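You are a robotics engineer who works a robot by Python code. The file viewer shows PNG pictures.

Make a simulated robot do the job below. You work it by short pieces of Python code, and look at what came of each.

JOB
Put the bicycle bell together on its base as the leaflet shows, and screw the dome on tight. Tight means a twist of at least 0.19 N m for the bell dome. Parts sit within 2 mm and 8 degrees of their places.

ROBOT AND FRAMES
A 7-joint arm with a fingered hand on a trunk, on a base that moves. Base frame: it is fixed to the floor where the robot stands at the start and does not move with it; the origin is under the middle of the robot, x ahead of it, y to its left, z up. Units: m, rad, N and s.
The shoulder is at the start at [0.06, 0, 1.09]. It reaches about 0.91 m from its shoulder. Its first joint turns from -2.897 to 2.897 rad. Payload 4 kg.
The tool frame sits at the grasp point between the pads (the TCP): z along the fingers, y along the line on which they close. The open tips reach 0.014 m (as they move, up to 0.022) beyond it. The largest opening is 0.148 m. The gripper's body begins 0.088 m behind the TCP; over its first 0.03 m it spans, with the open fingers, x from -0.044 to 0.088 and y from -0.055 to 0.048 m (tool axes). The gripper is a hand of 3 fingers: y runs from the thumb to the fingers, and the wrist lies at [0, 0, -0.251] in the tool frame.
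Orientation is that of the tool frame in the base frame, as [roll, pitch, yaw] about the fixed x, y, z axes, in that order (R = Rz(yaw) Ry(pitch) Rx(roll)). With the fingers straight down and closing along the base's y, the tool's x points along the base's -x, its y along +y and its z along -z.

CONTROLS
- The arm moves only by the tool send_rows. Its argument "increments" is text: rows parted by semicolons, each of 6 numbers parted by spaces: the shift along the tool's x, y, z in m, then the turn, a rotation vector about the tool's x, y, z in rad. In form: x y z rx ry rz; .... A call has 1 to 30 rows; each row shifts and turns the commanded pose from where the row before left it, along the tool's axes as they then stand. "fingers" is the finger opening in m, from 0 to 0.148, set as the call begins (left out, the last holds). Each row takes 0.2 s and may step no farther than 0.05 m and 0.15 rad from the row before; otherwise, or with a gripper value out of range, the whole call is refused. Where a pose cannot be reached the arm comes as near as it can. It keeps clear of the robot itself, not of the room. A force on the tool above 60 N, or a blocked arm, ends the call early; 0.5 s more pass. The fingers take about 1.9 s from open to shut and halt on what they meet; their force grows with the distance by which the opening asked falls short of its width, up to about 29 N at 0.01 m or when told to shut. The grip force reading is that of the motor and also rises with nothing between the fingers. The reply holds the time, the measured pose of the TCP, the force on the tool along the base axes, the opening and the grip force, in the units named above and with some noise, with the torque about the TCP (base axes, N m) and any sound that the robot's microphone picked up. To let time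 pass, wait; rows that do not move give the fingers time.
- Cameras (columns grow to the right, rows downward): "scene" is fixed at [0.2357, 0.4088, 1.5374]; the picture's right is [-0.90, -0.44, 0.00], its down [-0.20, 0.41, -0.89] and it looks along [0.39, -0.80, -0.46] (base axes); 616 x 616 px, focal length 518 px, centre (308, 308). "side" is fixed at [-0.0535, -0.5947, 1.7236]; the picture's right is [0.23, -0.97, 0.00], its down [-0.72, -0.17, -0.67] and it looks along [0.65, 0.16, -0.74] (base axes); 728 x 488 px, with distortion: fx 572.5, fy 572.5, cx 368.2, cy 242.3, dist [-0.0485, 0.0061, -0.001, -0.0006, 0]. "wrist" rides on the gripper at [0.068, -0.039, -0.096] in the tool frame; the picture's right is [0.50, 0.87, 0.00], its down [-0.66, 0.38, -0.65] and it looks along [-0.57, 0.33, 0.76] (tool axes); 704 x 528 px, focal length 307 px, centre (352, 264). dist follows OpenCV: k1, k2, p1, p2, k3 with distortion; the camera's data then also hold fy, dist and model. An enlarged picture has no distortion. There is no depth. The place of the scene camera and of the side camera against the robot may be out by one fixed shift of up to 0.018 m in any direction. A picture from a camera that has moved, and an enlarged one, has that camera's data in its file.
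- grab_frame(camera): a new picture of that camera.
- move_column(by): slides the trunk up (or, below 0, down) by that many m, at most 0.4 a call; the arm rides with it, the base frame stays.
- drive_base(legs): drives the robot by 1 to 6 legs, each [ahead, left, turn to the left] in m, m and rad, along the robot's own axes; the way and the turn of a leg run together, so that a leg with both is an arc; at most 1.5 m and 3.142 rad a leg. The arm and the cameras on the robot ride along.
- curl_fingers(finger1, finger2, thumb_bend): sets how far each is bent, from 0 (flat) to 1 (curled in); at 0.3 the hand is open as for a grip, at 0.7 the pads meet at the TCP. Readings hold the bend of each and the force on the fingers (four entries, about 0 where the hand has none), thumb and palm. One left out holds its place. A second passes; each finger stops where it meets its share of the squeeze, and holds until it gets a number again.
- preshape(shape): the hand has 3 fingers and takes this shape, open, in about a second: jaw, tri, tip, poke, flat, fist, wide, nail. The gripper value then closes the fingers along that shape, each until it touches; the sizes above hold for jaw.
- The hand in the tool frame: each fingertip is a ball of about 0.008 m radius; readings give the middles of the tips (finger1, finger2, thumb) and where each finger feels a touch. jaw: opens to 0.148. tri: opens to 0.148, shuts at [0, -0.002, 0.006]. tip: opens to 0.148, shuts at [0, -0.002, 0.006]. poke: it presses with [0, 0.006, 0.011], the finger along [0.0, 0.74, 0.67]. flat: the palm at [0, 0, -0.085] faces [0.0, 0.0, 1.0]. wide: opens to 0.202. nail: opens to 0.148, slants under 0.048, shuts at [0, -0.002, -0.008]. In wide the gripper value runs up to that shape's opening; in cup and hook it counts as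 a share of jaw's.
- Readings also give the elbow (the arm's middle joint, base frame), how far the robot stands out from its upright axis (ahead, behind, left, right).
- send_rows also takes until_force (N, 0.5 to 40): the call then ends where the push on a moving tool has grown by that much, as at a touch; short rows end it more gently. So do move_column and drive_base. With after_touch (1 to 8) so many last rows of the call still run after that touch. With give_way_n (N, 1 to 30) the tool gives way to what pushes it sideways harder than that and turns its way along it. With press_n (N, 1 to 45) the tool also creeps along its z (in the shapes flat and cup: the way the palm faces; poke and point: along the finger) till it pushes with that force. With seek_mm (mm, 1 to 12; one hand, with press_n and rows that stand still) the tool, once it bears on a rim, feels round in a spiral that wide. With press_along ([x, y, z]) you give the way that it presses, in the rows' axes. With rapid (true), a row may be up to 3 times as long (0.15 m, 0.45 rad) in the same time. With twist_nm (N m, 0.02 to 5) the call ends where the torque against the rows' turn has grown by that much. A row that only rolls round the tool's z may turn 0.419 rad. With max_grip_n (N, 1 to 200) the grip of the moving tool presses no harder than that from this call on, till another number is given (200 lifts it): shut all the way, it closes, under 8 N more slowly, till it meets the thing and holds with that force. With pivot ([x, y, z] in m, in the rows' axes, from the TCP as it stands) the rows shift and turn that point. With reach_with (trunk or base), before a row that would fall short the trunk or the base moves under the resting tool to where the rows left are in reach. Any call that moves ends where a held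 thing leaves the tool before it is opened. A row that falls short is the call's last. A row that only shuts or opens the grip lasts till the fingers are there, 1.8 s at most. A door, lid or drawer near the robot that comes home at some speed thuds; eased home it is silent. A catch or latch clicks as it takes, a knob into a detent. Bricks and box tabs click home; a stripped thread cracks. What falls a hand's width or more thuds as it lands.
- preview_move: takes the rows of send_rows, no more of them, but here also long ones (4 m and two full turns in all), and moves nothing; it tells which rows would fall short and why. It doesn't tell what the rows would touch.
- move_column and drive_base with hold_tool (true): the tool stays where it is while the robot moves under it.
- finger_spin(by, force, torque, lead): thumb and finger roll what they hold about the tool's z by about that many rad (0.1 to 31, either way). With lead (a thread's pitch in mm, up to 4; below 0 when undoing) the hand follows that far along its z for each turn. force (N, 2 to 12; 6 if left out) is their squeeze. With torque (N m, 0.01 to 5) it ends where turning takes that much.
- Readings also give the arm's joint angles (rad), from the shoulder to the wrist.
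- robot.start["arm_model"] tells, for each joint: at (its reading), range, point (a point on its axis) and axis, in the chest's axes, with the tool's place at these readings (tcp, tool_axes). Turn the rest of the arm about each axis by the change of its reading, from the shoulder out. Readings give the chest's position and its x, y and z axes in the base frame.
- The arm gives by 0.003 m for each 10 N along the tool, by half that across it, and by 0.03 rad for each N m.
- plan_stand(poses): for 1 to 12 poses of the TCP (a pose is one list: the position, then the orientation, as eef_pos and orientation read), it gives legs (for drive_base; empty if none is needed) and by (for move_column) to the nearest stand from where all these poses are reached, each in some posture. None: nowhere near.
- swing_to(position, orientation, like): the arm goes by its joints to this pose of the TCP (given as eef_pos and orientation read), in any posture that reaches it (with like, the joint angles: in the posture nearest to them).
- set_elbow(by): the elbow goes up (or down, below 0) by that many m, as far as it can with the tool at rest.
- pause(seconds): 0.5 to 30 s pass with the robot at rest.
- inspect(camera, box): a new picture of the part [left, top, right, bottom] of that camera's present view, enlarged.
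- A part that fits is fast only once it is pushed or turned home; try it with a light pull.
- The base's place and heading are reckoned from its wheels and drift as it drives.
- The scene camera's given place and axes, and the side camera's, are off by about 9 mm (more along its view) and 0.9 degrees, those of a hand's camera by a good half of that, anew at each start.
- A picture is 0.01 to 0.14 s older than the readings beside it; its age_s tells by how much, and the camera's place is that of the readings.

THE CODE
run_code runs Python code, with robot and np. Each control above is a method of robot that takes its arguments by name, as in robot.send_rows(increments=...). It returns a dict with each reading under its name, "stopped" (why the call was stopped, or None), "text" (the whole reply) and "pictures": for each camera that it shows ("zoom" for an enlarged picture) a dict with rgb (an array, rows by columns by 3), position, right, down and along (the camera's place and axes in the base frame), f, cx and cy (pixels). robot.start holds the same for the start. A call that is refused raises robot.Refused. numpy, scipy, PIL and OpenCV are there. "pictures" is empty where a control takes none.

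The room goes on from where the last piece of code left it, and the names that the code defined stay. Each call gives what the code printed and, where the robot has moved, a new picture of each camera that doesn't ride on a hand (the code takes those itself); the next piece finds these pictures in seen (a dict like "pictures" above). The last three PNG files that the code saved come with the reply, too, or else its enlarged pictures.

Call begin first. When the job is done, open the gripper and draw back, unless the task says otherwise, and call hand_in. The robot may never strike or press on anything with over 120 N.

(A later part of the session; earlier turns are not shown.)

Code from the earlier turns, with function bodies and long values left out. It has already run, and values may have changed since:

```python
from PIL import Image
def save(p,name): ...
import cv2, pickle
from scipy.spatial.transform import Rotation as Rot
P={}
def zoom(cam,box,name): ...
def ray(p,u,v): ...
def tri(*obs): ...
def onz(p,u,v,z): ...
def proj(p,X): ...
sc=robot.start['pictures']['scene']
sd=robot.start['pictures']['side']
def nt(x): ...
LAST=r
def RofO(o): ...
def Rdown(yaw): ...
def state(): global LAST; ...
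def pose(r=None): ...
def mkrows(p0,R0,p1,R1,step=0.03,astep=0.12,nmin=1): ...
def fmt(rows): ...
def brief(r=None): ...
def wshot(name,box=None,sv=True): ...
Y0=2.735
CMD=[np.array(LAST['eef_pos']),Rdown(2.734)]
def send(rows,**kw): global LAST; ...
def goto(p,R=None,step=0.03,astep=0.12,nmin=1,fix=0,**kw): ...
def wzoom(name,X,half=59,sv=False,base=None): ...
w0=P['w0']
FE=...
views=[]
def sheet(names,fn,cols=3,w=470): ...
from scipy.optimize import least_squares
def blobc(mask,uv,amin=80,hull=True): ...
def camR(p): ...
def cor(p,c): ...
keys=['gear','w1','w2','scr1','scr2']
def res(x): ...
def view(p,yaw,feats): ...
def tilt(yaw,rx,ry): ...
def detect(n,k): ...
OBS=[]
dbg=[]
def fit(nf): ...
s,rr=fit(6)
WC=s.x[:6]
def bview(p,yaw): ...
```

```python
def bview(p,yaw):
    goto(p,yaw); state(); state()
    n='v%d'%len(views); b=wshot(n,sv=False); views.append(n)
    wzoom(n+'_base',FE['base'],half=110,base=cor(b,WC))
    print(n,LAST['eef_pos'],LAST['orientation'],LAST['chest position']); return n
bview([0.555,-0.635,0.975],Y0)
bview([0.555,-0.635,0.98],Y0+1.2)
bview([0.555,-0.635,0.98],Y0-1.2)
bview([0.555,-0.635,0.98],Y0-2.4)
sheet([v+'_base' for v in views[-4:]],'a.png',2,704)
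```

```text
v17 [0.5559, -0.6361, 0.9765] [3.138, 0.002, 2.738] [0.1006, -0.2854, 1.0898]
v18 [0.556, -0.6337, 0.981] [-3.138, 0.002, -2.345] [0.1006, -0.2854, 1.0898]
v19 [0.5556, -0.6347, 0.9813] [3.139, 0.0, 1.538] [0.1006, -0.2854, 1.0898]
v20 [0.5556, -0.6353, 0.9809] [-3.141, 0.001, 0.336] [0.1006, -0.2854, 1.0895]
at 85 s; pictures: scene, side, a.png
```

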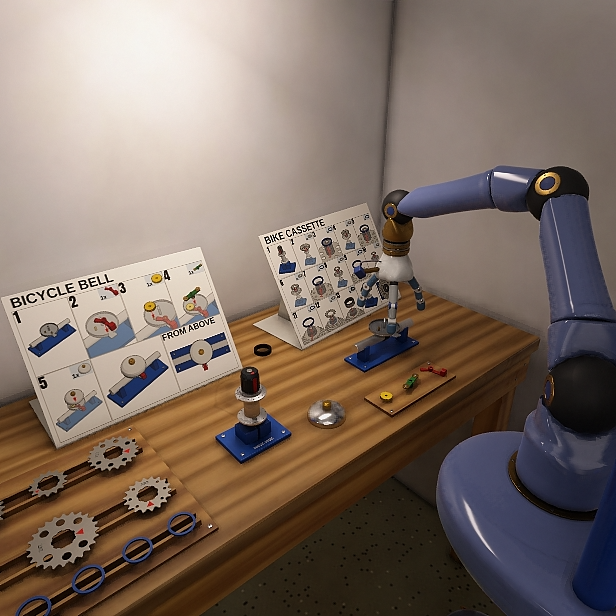

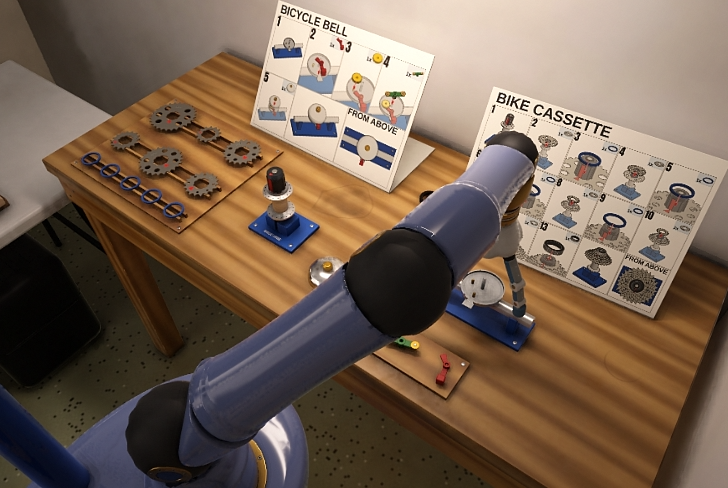

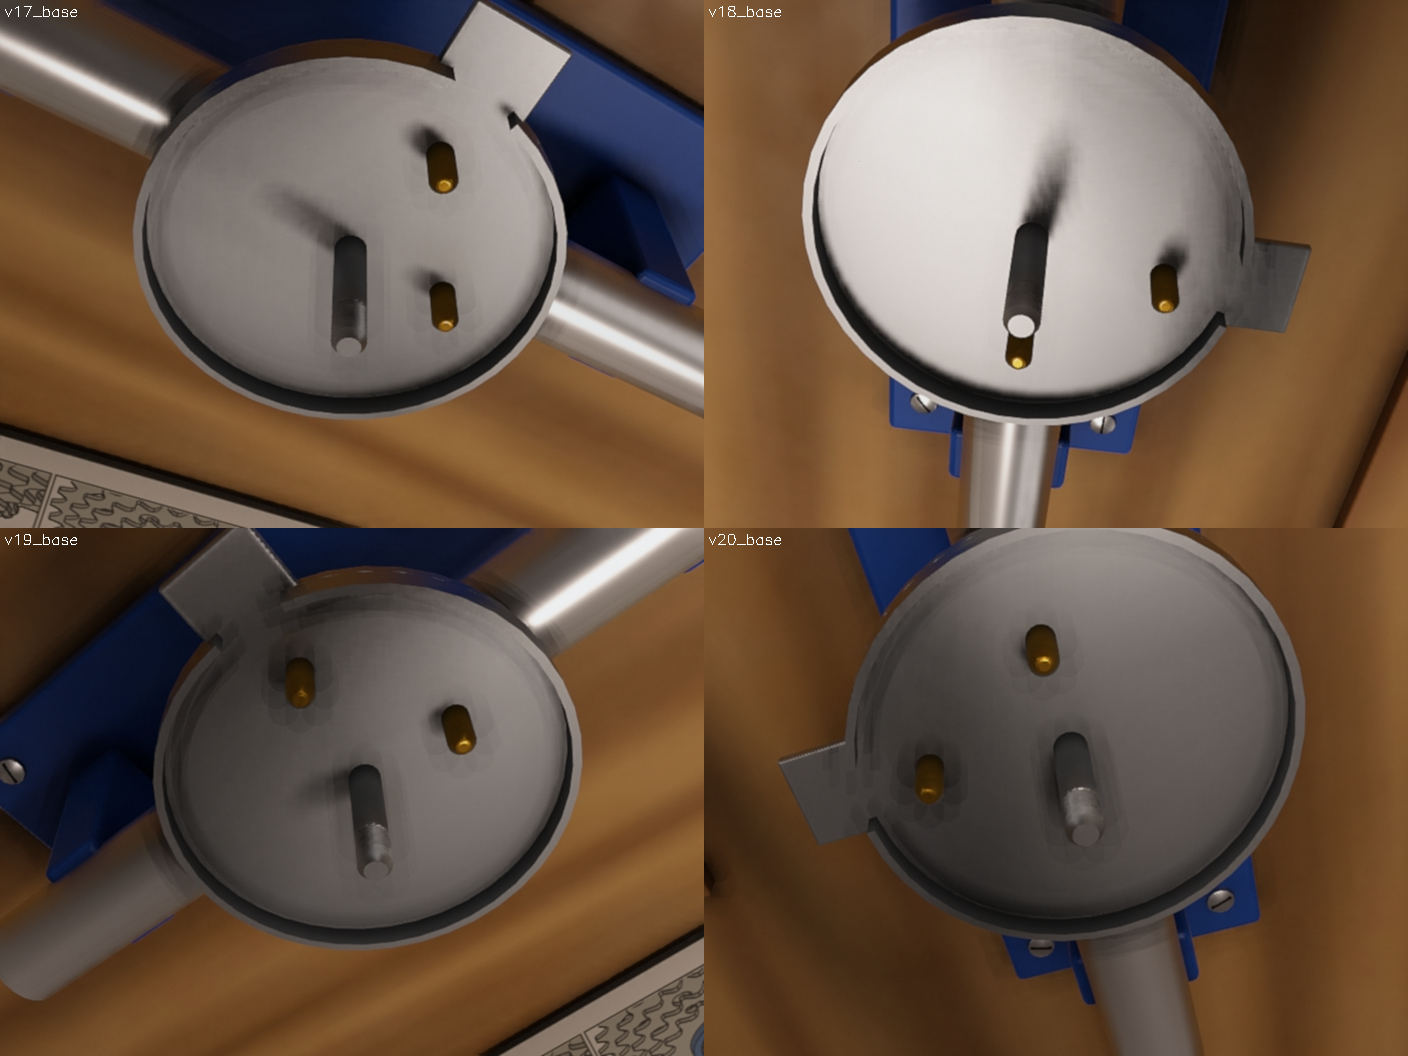

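```python
OBS=[o for o in OBS if o[0]!='v9_scr2']
man={'v16_base':dict(post=(339.5,332),pinL=(429.5,180),pinG=(432,323),tabB=(550,53)),
'v17_base':dict(post=(348.5,347),pinL=(444.5,185.5),pinG=(446,324),tabA=(480,1),tabB=(571,55)),
'v18_base':dict(post=(317,326),pinL=(461,305.5),pinG=(314,362.5),tabA=(606.5,246),tabB=(581,332)),
'v19_base':dict(post=(376,342),pinL=(301.5,172),pinG=(463,218),tabA=(160,62)),
'v20_base':dict(post=(381.5,306),pinL=(225.5,268),pinG=(339,134.5),tabA=(116,315),tabB=(75,234))}
OB2=[(n,k,np.array(uv)+0.5) for n,k,uv in OBS]+[(n,k,np.array(uv,float)) for n in man for k,uv in man[n].items()]
for k in ['post','pinL','pinG','tabA','tabB']:
    FE[k],e=tri(*[(cor(P[n],WC),*man[n][k]) for n in man if k in man[n]]); print(k,FE[k],e)
K2=keys+['post','pinL','pinG','tabA','tabB']
def perturb(q,e,tcp):
    q=dict(q); dR=Rot.from_rotvec(e[3:]).as_matrix()
    q['position']=tcp+dR@(q['position']-tcp)+e[:3]
    for a in ('right','down','along'): q[a]=dR@q[a]
    return q
nv=len(views); nk=len(K2)
def resB(x):
    c=x[:6];X=x[6:6+3*nk].reshape(-1,3);E=x[6+3*nk:].reshape(-1,6);out=[]
    for n,k,uv in OB2:
        vi=views.index(n.split('_')[0]); w=0.6 if k[0]=='s' else 1
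        out+=list(w*(proj(perturb(cor(P[n],c),E[vi],P[n]['tcp']),X[K2.index(k)])-uv)/0.8)
    return np.r_[out,c[:3]/0.004,c[3:]/0.007,(E[:,:3]/0.0005).ravel(),(E[:,3:]/0.002).ravel()]
sB=least_squares(resB,np.r_[WC,np.concatenate([FE[k] for k in K2]),np.zeros(6*nv)],x_scale=0.001,max_nfev=8)
x=sB.x; print('WC',x[:6]); cov=np.linalg.inv(sB.jac.T@sB.jac); print('sd',np.sqrt(np.diag(cov))[:12])
for k,X in zip(K2,x[6:6+3*nk].reshape(-1,3)): FE[k]=X; print(k,X)
EV=x[6+3*nk:].reshape(-1,6); print((EV*1000).round(1)); print('px rms',sB.fun[:2*len(OB2)].std()*0.8)
WC=x[:6]
def cam(n):
    v=n.split('_')[0]; q=cor(P[n],WC)
    return perturb(q,EV[views.index(v)],P[n]['tcp']) if v in views and views.index(v)<len(EV) else q
```

```text
post [ 0.57   -0.6409  0.9575] [0.0013, 0.00071, 0.00064, 0.00106, 0.00105]
pinL [ 0.5495 -0.6277  0.9398] [0.00131, 0.0009, 0.00076, 0.00111, 0.00091]
pinG [ 0.5778 -0.6227  0.9396] [0.00142, 0.00076, 0.00074, 0.00119, 0.0013]
tabA [ 0.5233 -0.6256  0.9294] [0.0007, 0.00053, 0.00115, 0.00075]
tabB [ 0.53   -0.6094  0.9288] [0.00148, 0.00039, 0.00087, 0.00048]
WC [-0.0033 -0.0009 -0.0092 -0.0097 -0.0009  0.0048]
sd [0.0004 0.0007 0.0008 0.0016 0.0024 0.0026 0.0004 0.0004 0.001  0.0002 0.0002 0.0009]
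gear [ 0.4963 -0.4529  0.8775]
w1 [ 0.4668 -0.4961  0.8846]
w2 [ 0.46   -0.5447  0.8845]
scr1 [ 0.4722 -0.4198  0.8687]
scr2 [ 0.4506 -0.6304  0.8685]
post [ 0.57   -0.6407  0.9578]
pinL [ 0.5495 -0.6277  0.9401]
pinG [ 0.5776 -0.6225  0.9398]
tabA [ 0.5232 -0.6261  0.9292]
tabB [ 0.5299 -0.6099  0.9296]
[[ 0.4  0.1  0.7  1.4 -0.7 -0.1]
 [ 0.2  0.3  0.8  1.8 -0.9  0.7]
 [-0.7  0.3  0.1 -0.1  0.8  1. ]
 [-0.3 -0.1 -0.2 -0.   0.4 -0.1]
 [-0.2  0.3  0.4  0.1 -0.   0.2]
 [ 0.5 -0.4 -0.3 -0.7 -1.4  0.9]
 [ 0.   0.7  0.6  1.  -0.3  0.6]
 [ 0.3  0.  -0.1 -0.4 -0.9 -1. ]
 [ 1.5  0.1 -0.4 -0.7 -1.  -0.2]
 [-1.2  0.1 -0.6  0.6  1.   0.2]
 [-0.2  0.4 -0.5 -0.1  0.6  0.7]
 [-0.2 -0.2 -0.2  0.2  0.5 -1.8]
 [-0.3 -0.6 -0.5 -1.6  0.8  0.4]
 [-0.2 -1.3  0.4 -1.4 -0.2 -0.6]
 [ 0.6  0.3  0.1 -0.2 -0.9 -0.3]
 [-0.4 -0.2 -0.4 -0.4  0.9 -0.5]
 [ 0.8  1.   0.1  1.  -0.8  0.6]
 [-0.  -0.8  0.4 -1.  -0.3  1.4]
 [-0.4 -0.3 -0.3 -0.1  0.9 -0.9]
 [-0.4  0.9 -0.6  0.7  0.1  0.3]
 [ 0.  -0.8  0.4 -0.1 -0.2 -1.4]]
px rms 0.31960465538360683
at 85 s; pictures: none, as the robot has not moved
```

```python
def circ(im,q,c,r,col=(255,0,255),R=np.eye(3),n=72,dots=True):
    a=np.linspace(0,2*np.pi,n,endpoint=False); pts=np.array([proj(q,np.array(c)+R@np.array([r*np.cos(t),r*np.sin(t),0])) for t in a])-0.5
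    if dots:
        for u in pts: cv2.circle(im,tuple(np.round(u*16).astype(int).tolist()),10,col,-1,cv2.LINE_AA,4)
    else: cv2.polylines(im,[np.round(pts*16).astype(np.int32)],True,col,1,cv2.LINE_AA,4)
def mark(im,q,X,col=(0,255,255)):
    u=proj(q,X)-0.5; cv2.drawMarker(im,tuple(np.round(u).astype(int).tolist()),col,cv2.MARKER_CROSS,9,1)
def img(n): return np.ascontiguousarray(np.asarray(P[n]['rgb']).astype(np.uint8)).copy()
def grid(ims,fn,cols=2):
    ims=list(ims)
    h=max(i.shape[0] for i in ims); w=max(i.shape[1] for i in ims)
    ims=[np.pad(i,((0,h-i.shape[0]),(0,w-i.shape[1]),(0,0))) for i in ims]
    while len(ims)%cols: ims.append(np.zeros_like(ims[0]))
    Image.fromarray(np.vstack([np.hstack(ims[i:i+cols]) for i in range(0,len(ims),cols)])).save(fn)
ZF=0.9295
def at(k,z): return np.r_[FE[k][:2],z]
ims=[]
for n in ['v17_base','v18_base','v19_base','v20_base']:
    im=img(n);q=cam(n)
    circ(im,q,at('post',ZF+0.005),0.034); circ(im,q,at('post',ZF),0.0325,(0,255,0))
    circ(im,q,at('post',ZF),0.0025,n=16);circ(im,q,at('pinL',ZF),0.002,n=16);circ(im,q,at('pinG',ZF),0.002,n=16)
    ims.append(im)
grid(ims,'a.png')
def ball(im,q,X,r,col=(255,0,255)):
    d=X-q['position']; L=np.linalg.norm(d); d/=L; a=np.cross(d,[0,0,1]); a/=np.linalg.norm(a); b=np.cross(d,a)
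    circ(im,q,X-d*r*r/L,r*np.sqrt(1-r*r/L/L),col,np.array([a,b,d]).T,n=36)
send('0 0 0 0 0 0',fingers=0.02); state()
wshot('t0',[252,170,452,320],False); q=cor(P['t0'],WC); im=img('t0'); p0,R0=pose()
for t in LAST['fingertips']: ball(im,q,p0+R0@np.array(t),0.008); ball(im,P['t0'],p0+R0@np.array(t),0.008,(0,255,0))
Image.fromarray(im).save('b.png'); brief()
```

```text
t 87.8 pos [0.5556, -0.6353, 0.9809] o [-3.141, 0.001, 0.336] F [-0.06, 0.12, 0.12] Tq [0.0, 0.02, -0.02] gap 0.0199 ff 0.0 [0.1, 0.0, 0.1, 0.0, 0.1, 0.0] tips [[0.0147, 0.0095, 0.006], [-0.0149, 0.0098, 0.0068], [0.0011, -0.0177, 0.0066]]
at 88 s; pictures: scene, side, a.png, b.png
```

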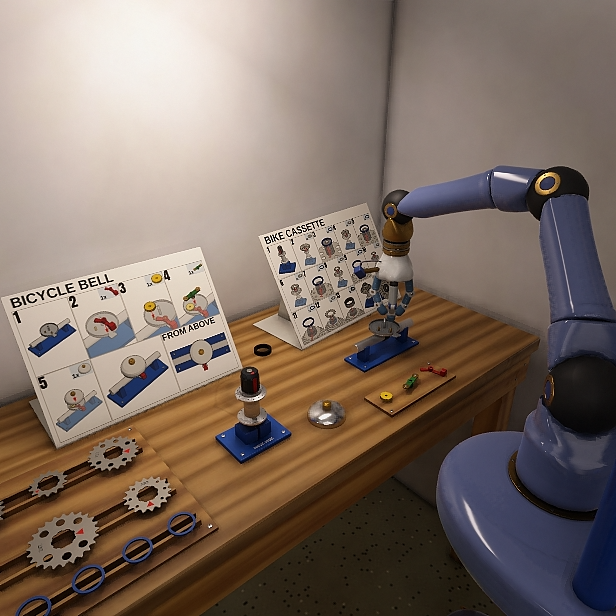

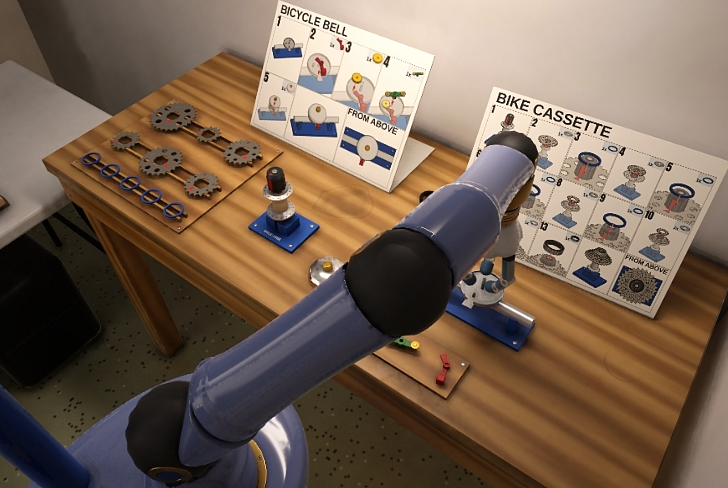

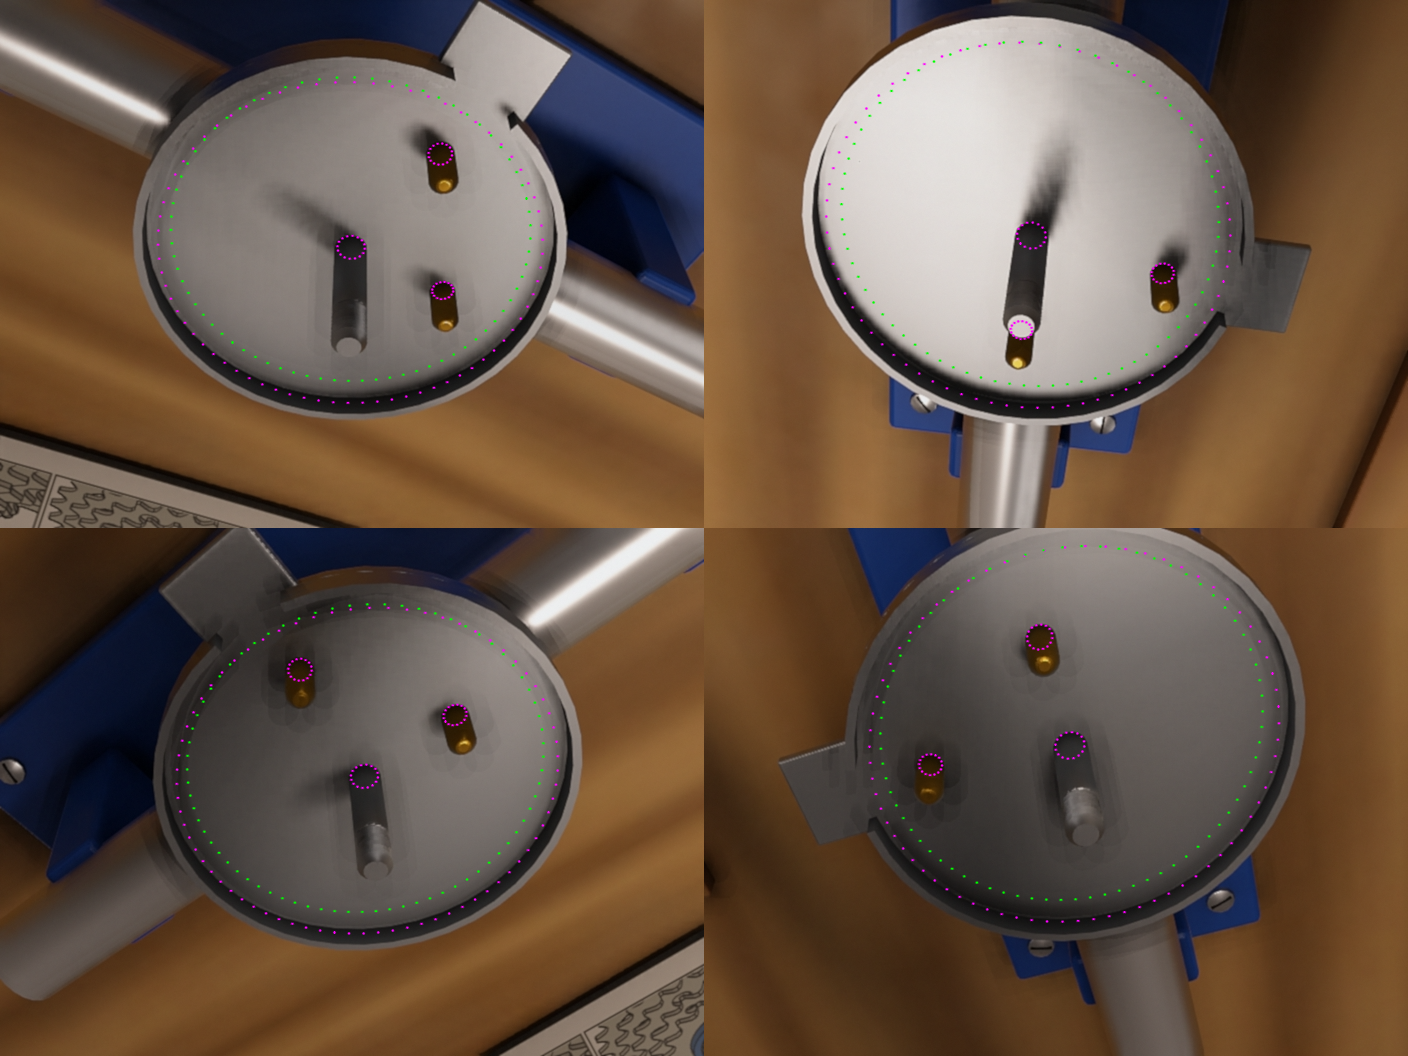

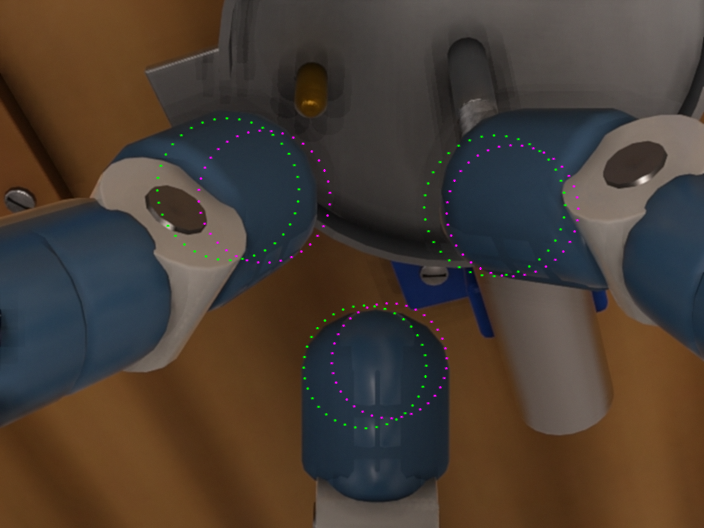

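```python
grid([img(n) for n in ['v1_lev','v2_lev','v3_lev','v4_lev']],'a.png')
grid([img(n) for n in ['v10_lev','v10_gear','v10_w2','v9_w1']],'b.png')
```

```text
at 88 s; pictures: a.png, b.png
```

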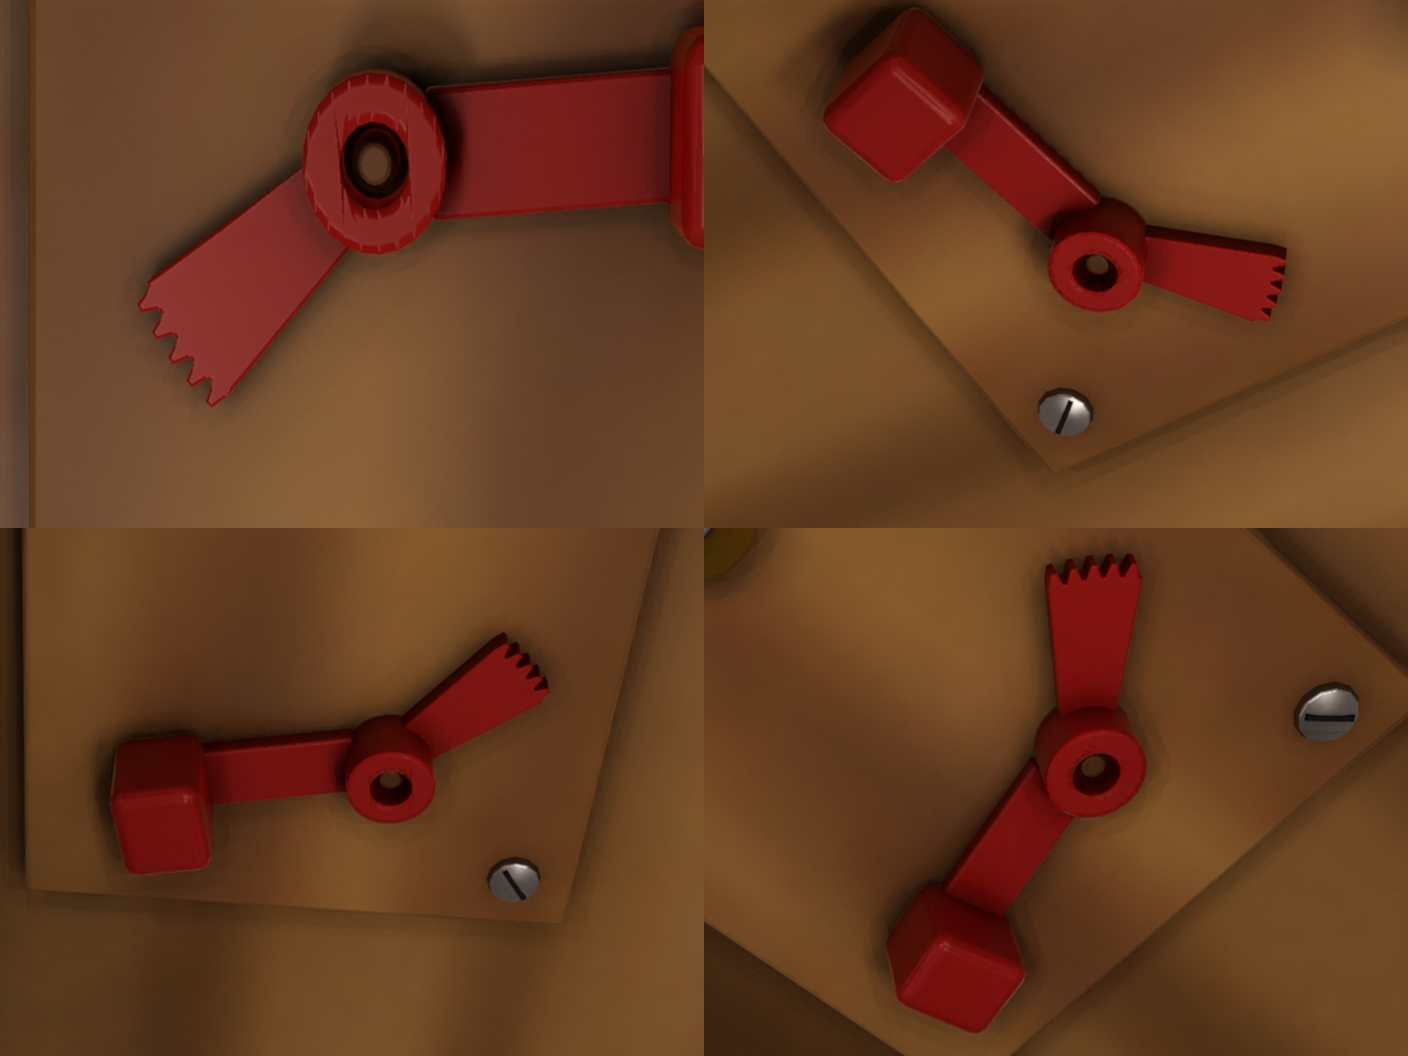

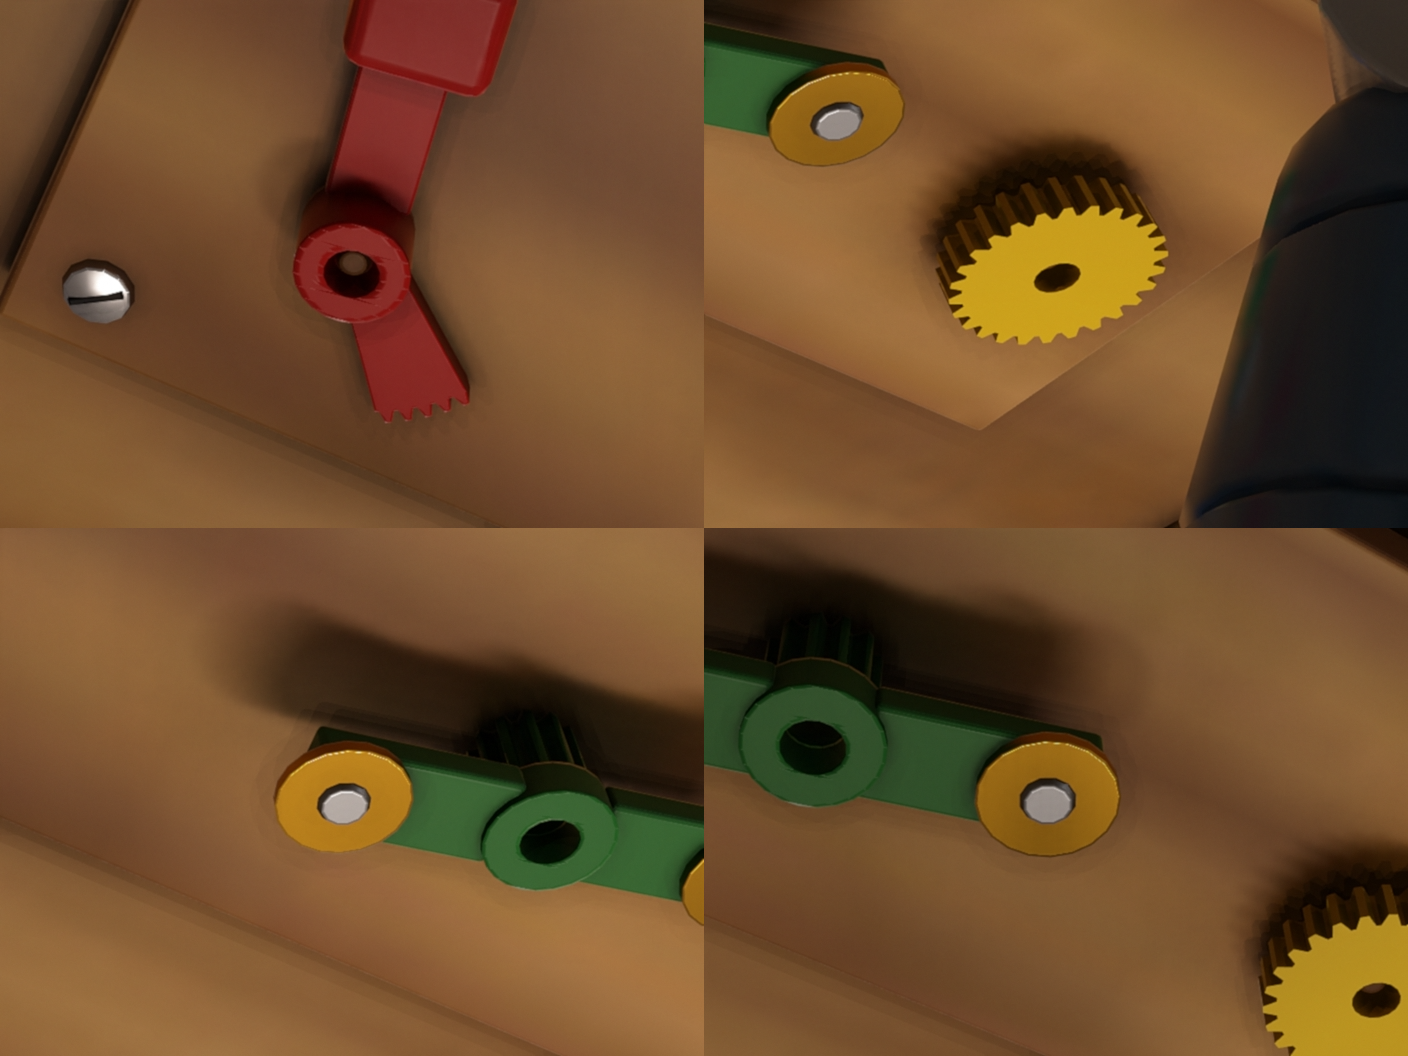

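```python
def T3(d): 
    X,e=tri(*[(cam(n),*uv) for n,uv in d.items()]); return X,e
FE['lev'],e=T3({'v1_lev':(374.5,162),'v2_lev':(391,271),'v3_lev':(390.5,259.5),'v4_lev':(392,245),'v10_lev':(351.5,273)});print('hub',FE['lev'],e)
FE['sec'],e=T3({'v1_lev':(171,360),'v2_lev':(576,288),'v3_lev':(527,138),'v4_lev':(389,43),'v10_lev':(427,417)});print('sec',FE['sec'],e)
FE['pad'],e=T3({'v2_lev':(189,120),'v3_lev':(165,305),'v4_lev':(256,460)});print('pad',FE['pad'],e)
print('corner',T3({'v2_lev':(349,470),'v3_lev':(561,394)}))
FE['strk'],e=T3({'v10_w2':(549.5,313),'v9_w1':(109,219)});print('strk',FE['strk'],e,(FE['w1']+FE['w2'])/2)
def ang(v): return np.degrees(np.arctan2(v[1],v[0]))
print('lever pad dir',ang(FE['pad']-FE['lev']),np.linalg.norm((FE['pad']-FE['lev'])[:2]),'sec',ang(FE['sec']-FE['lev']),np.linalg.norm((FE['sec']-FE['lev'])[:2]))
tabm=(FE['tabA']+FE['tabB'])/2
print('base tab dir',ang(tabm-FE['pinL']),np.linalg.norm((tabm-FE['pinL'])[:2]),ang(FE['pinL']-FE['post']),np.linalg.norm((FE['post']-FE['pinL'])[:2]),'pinL->G',ang(FE['pinG']-FE['pinL']),np.linalg.norm((FE['pinG']-FE['pinL'])[:2]),'post->G',ang(FE['pinG']-FE['post']),np.linalg.norm((FE['pinG']-FE['post'])[:2]),'tab edge',ang(FE['tabB']-FE['tabA']),np.linalg.norm(FE['tabB']-FE['tabA']))
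print('striker dir',ang(FE['w1']-FE['w2']),np.linalg.norm(FE['w1']-FE['w2']))
ZB=0.8675
def boxw(im,q,c,a,lx,ly,z0,z1,col=(0,255,255)):
    u=np.array([np.cos(a),np.sin(a),0]);v=np.array([-np.sin(a),np.cos(a),0])
    cs=[np.r_[c[:2],0]+sx*lx/2*u+sy*ly/2*v for sx,sy in [(1,1),(1,-1),(-1,-1),(-1,1)]]
    def L(A,B): cv2.line(im,tuple(np.round((proj(q,A)-.5)*16).astype(int).tolist()),tuple(np.round((proj(q,B)-.5)*16).astype(int).tolist()),col,1,cv2.LINE_AA,4)
    for i in range(4):
        for z in (z0,z1): L(cs[i]+[0,0,z],cs[(i+1)%4]+[0,0,z])
        L(cs[i]+[0,0,z0],cs[i]+[0,0,z1])
ims=[]
aL=np.radians(ang(FE['pad']-FE['lev']))
for n in ['v2_lev','v3_lev','v4_lev']:
    im=img(n);q=cam(n); circ(im,q,FE['lev'],0.0058,n=24); circ(im,q,FE['lev'],0.0025,n=12); circ(im,q,at('lev',ZB),0.0058,(0,255,0),n=24); boxw(im,q,FE['pad'],aL,0.012,0.013,ZB,FE['pad'][2]); ims.append(im)
n='v10_gear';im=img(n);q=cam(n);circ(im,q,FE['gear'],0.0125);circ(im,q,FE['gear'],0.0025,n=12);circ(im,q,FE['gear']-[0,0,0.005],0.0125,(0,255,0));ims.append(im)
n='v10_w2';im=img(n);q=cam(n);circ(im,q,FE['strk'],0.007,n=24);circ(im,q,FE['strk'],0.003,n=12);circ(im,q,at('strk',ZB),0.006,(0,255,255),n=24);circ(im,q,FE['w2']-[0,0,.0005],0.007,n=24);boxw(im,q,FE['strk'],np.radians(ang(FE['w1']-FE['w2'])),0.058,0.010,FE['strk'][2]-0.0045,FE['strk'][2]-0.0015);ims.append(im)
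grid(ims,'a.png')
```

```text
hub [ 0.4394 -0.6028  0.8761] [4e-05, 0.00013, 4e-05, 2e-05, 0.00012]
sec [ 0.461  -0.5935  0.8707] [0.00026, 0.00045, 0.00022, 0.00027, 0.00045]
pad [ 0.4091 -0.5968  0.8816] [0.0003, 0.0005, 0.00029]
corner (array([ 0.4552, -0.6419,  0.8662]), [0.0001, 0.0001])
strk [ 0.4635 -0.5205  0.8833] [1e-05, 1e-05] [ 0.4634 -0.5204  0.8845]
lever pad dir 168.66728897448073 0.03090411878972823 sec 23.317137751427197 0.023579188860651183
base tab dir 157.1459067856084 0.024846487469224396 147.527983503778 0.02428705885760718 pinL->G 10.341123980103779 0.028619678828487524 post->G 67.13557163140352 0.01972689804950582 tab edge 67.41628235827778 0.01748078550018148
striker dir 82.06907633122475 0.049086617808376885
at 88 s; pictures: a.png
```

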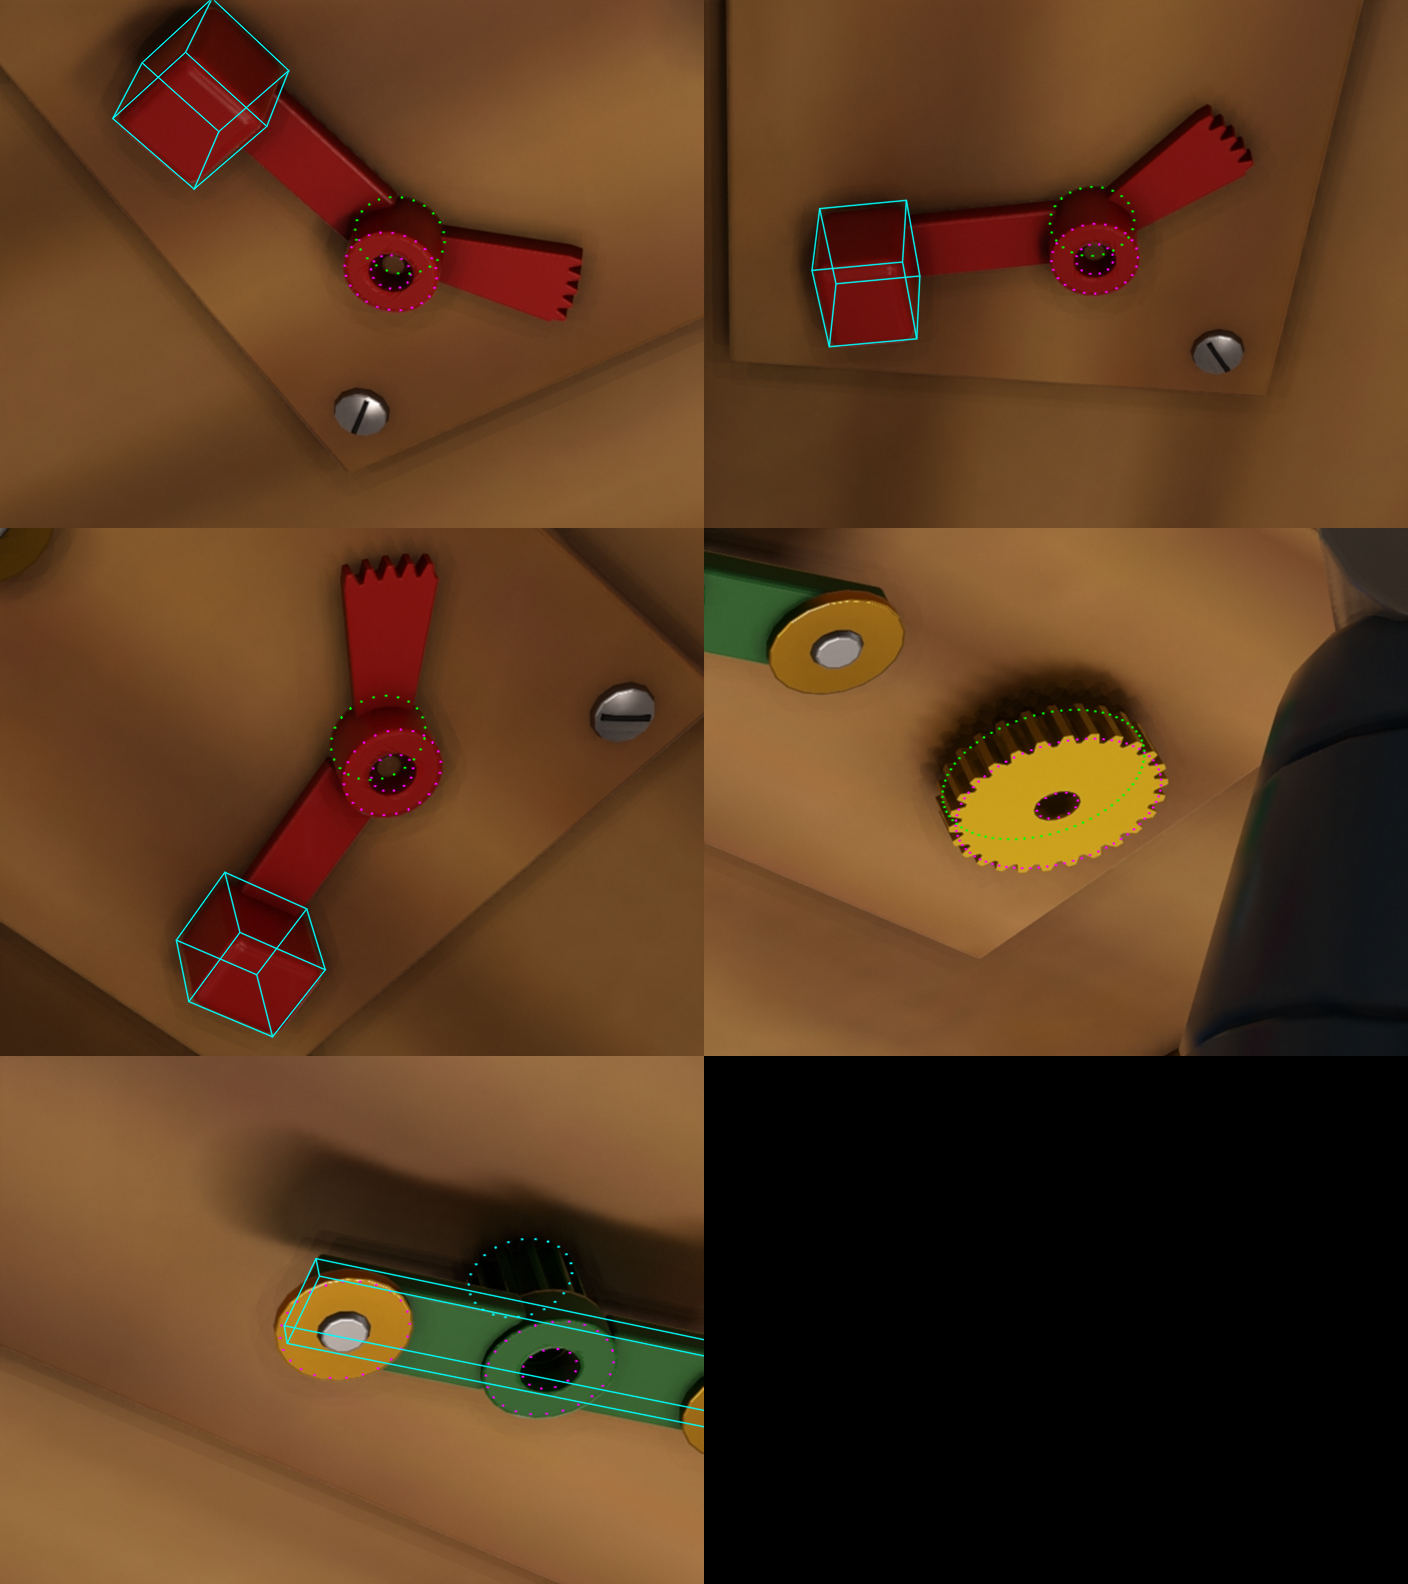

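```python
TOFF=np.array([-0.00075,-0.0013,0])
aL=np.radians(168.3)
yawL=aL-np.pi-np.radians(30)
RL=Rdown(yawL)
goto([0.555,-0.635,1.01])
uL=np.array([np.cos(aL),np.sin(aL),0])
gc=FE['pad']-uL*0.0017   # tripod centre lies a little toward the two corner fingers... checked in the picture
goto(np.r_[(FE['pad']-RL@TOFF)[:2],0.99],RL,fingers=0.032)
goto(np.r_[(FE['pad']-RL@TOFF)[:2],0.905],RL,fix=2); state(); brief(); print(LAST['joint angles'])
wshot('g0',[252,130,452,320],False)
q=cor(P['g0'],WC); im=img('g0'); p0,R0=pose()
for t in LAST['fingertips']: ball(im,q,p0+R0@(np.array(t)+TOFF),0.0095)
circ(im,q,FE['lev'],0.0058,n=24); boxw(im,q,FE['pad'],aL,0.012,0.013,ZB,FE['pad'][2])
Image.fromarray(im).save('a.png')
zoom('scene',[400,320,480,400],'b')
```

```text
t 94.4 pos [0.409, -0.5988, 0.9054] o [-3.134, -0.003, -0.727] F [0.07, -0.08, -0.3] Tq [0.0, 0.0, 0.04] gap 0.032 ff 0.0 [0.0, 0.0, 0.1, 0.0, 0.0, 0.0] tips [[0.0215, 0.0124, 0.0063], [-0.0216, 0.0123, 0.0058], [-0.0004, -0.0246, 0.0058]]
[-1.927, -0.553, -2.218, 2.108, -0.628, 0.778, 1.995]
at 94 s; pictures: scene, side, a.png, b.png
```

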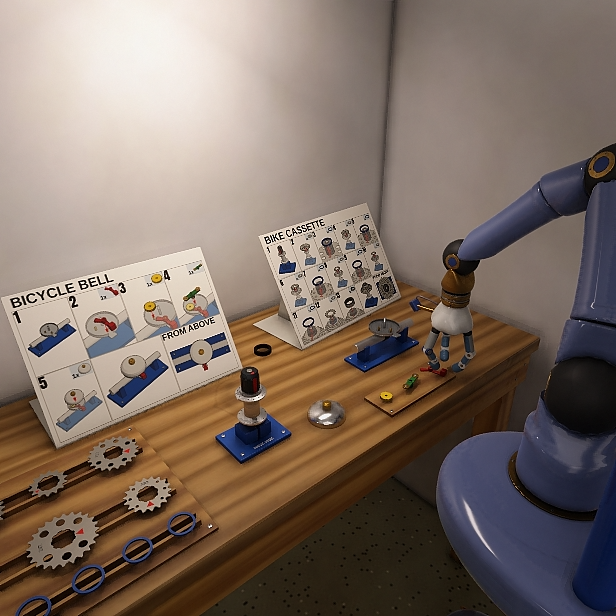

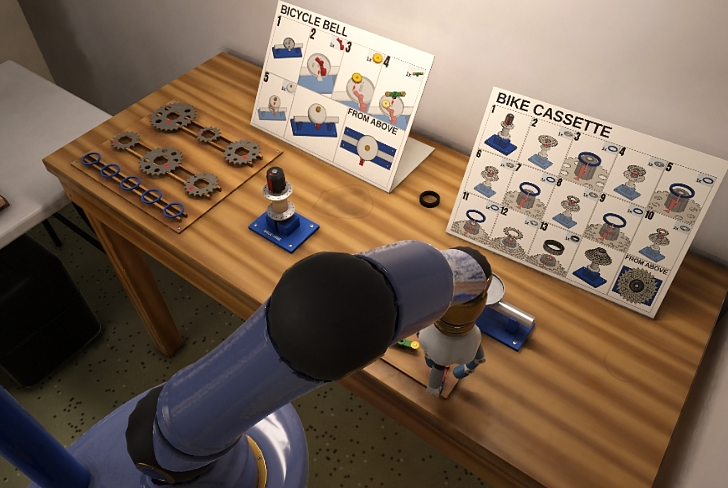

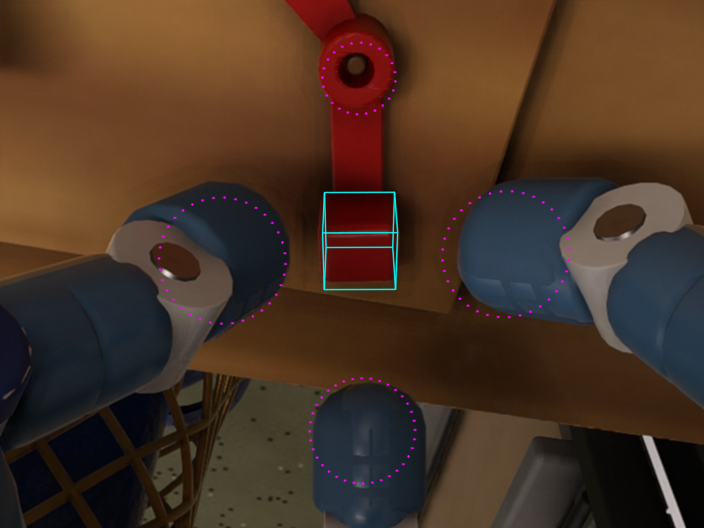

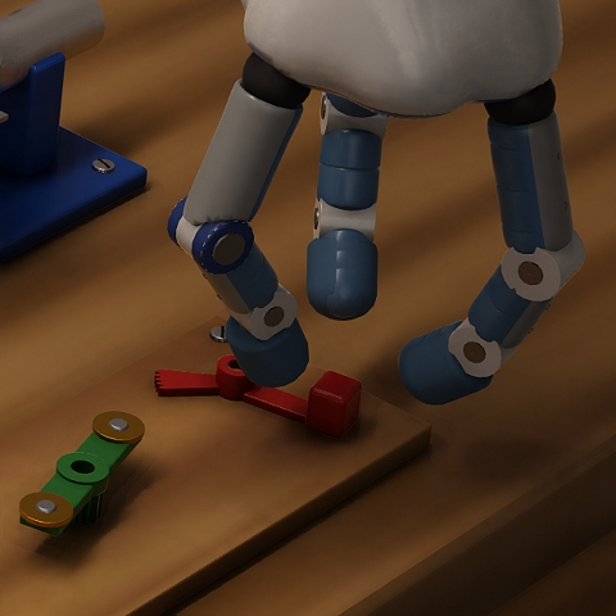

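```python
TOFF=np.zeros(3)
q=cor(P['g0'],WC)
hub=onz(q,356,70,FE['lev'][2]); pad=onz(q,358,257,FE['pad'][2]); print(hub-FE['lev'],pad-FE['pad'])
dl=hub-FE['lev']
def nudge(p,R=None,**kw):
    # move so that the measured pose comes to p: shift the command by the measured error
    p0,R0=pose(); R=R0 if R is None else (Rdown(R) if np.isscalar(R) else R)
    CMD[0],CMD[1]=p0,R0
    return goto(p,R,**kw)
tg=np.r_[(gc+dl)[:2],0.889]
nudge(tg,RL,step=0.005,fingers=0.028); state(); brief(); print(tg)
wshot('g1',[262,130,442,310],False)
q=cor(P['g1'],WC); im=img('g1'); p0,R0=pose()
for t in LAST['fingertips']: ball(im,q,p0+R0@(np.array(t)),0.008)
circ(im,q,FE['lev']+dl,0.0058,n=24); boxw(im,q,FE['pad']+dl,aL,0.012,0.013,ZB,FE['pad'][2])
mark(im,q,np.r_[p0[:2],FE['pad'][2]],(0,255,0))
Image.fromarray(im).save('a.png')
zoom('scene',[400,320,480,400],'b')
```

```text
[0.0016 0.0002 0.    ] [0.0011 0.0001 0.    ]
t 96.1 pos [0.4105, -0.5962, 0.8886] o [3.14, 0.0, -0.727] F [-0.29, -0.09, 0.38] Tq [0.01, -0.01, -0.05] gap 0.0274 ff 0.0 [0.1, 0.1, 0.0, 0.0, 0.0, 0.1] tips [[0.0184, 0.0109, 0.0061], [-0.0189, 0.0109, 0.0056], [-0.0003, -0.0217, 0.0054]]
[ 0.4123 -0.597   0.889 ]
at 96 s; pictures: scene, side, a.png, b.png
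```

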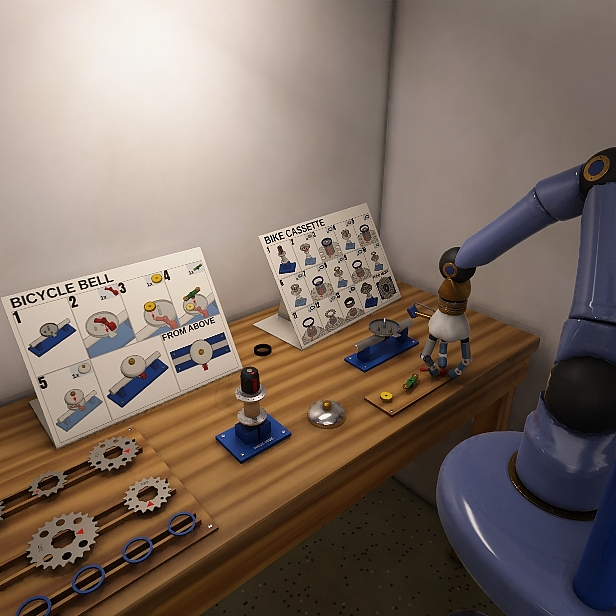

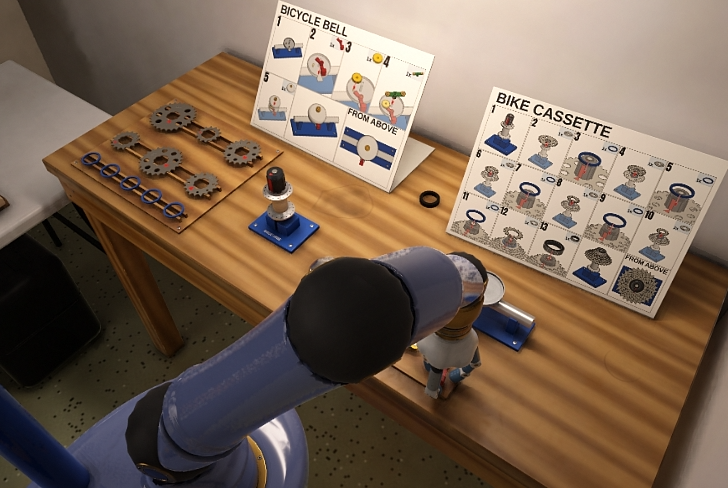

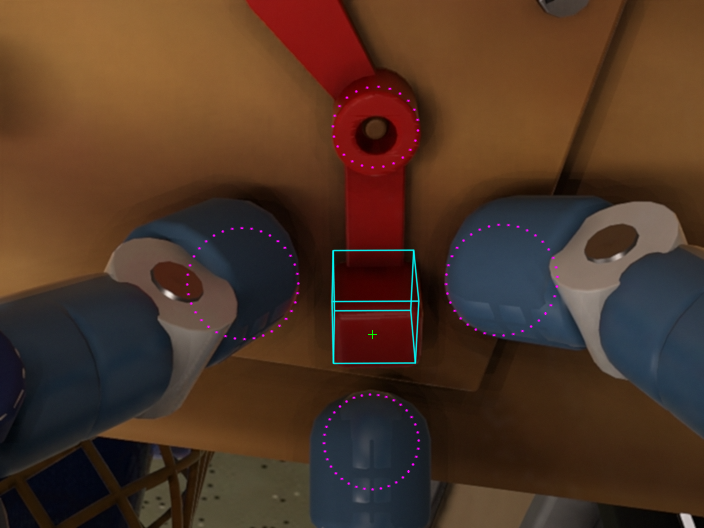

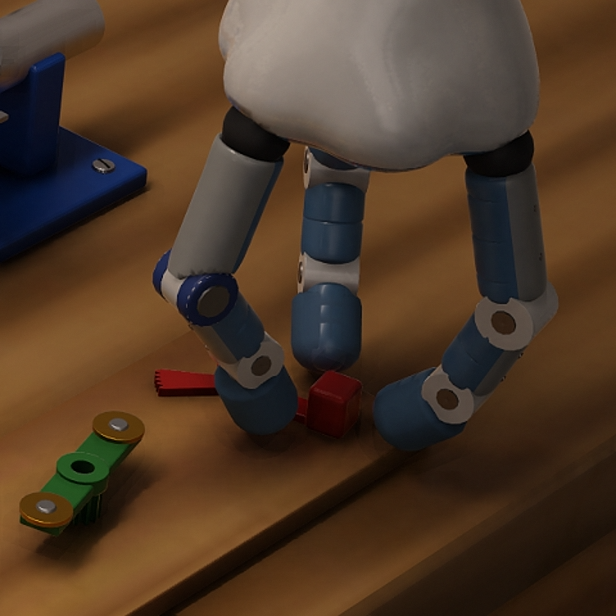

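```python
def rel(d,n=1,**kw):
    # shift by d (base axes) in n rows
    d=CMD[1].T@np.array(d,float)/n
    return send([list(d)+[0,0,0]]*n,**kw)
rel([0.0007,-0.0009,0]); state(); brief()
rel([0,0,-0.010],14,until_force=2); print(LAST['text']); state(); brief()
zoom('scene',[410,335,470,395],'b')
```

```text
t 96.9 pos [0.4105, -0.598, 0.8892] o [3.14, 0.0, -0.727] F [-0.04, -0.48, -0.07] Tq [-0.02, 0.0, -0.01] gap 0.0274 ff 0.1 [0.0, 0.0, 0.1, 0.0, 0.1, 0.0] tips [[0.0184, 0.0109, 0.0061], [-0.0189, 0.0109, 0.0056], [-0.0003, -0.0217, 0.0054]]
STOPPED: stopped in row 10: the force on the tool changed by as much as was asked; the commanded pose now lies on the row's line, as far along as the tool got
time: 99.3
eef_pos: [0.4125, -0.5975, 0.8836]
orientation: [3.14, 0.0, -0.727]
ft_force: [-0.2, 1.0, 0.8]
ft_torque: [0.01, -0.01, 0.0]
finger_gap: 0.0285
finger_force: 0.1
shape: tip
bend: [0.63, 0.63, 0.62]
finger forces: [0.3, 0.3, 0.0, 0.0, 0.0, 0.1]
fingertips: [[0.0189, 0.0108, 0.0057], [-0.0189, 0.0109, 0.0056], [-0.0003, -0.0217, 0.0054]]
touch: [[0.018, 0.0089, 0.0143], -, -]
joint angles: [-1.97, -0.614, -2.251, 2.112, -0.719, 0.75, 2.08]
elbow: [0.1865, -0.519, 1.3519]
joints allow a turn about the tool's z of: [1.047, -5.411]
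trunk travel left (down, up): [-0.525, 0.065]
robot x, y, heading: [0.0996, -0.2827, -0.406]
stands out: [0.516, 0.327, 0.356, 0.282]
chest position: [0.101, -0.2853, 1.0898]
chest axes: [[0.9184, -0.3957, 0.0], [0.3957, 0.9184, 0.0], [0.0, 0.0, 1.0]]
stopped in row 10: the force on the tool changed by as much as was asked; the commanded pose now lies on the row's line, as far along as the tool got
t 99.8 pos [0.4125, -0.5975, 0.8836] o [3.14, 0.0, -0.727] F [0.39, -0.06, 0.35] Tq [-0.04, 0.01, 0.0] gap 0.0285 ff 0.1 [0.3, 0.3, 0.0, 0.0, 0.0, 0.1] tips [[0.0189, 0.0108, 0.0057], [-0.0189, 0.0109, 0.0056], [-0.0003, -0.0217, 0.0054]]
at 100 s; pictures: scene, side, b.png
```

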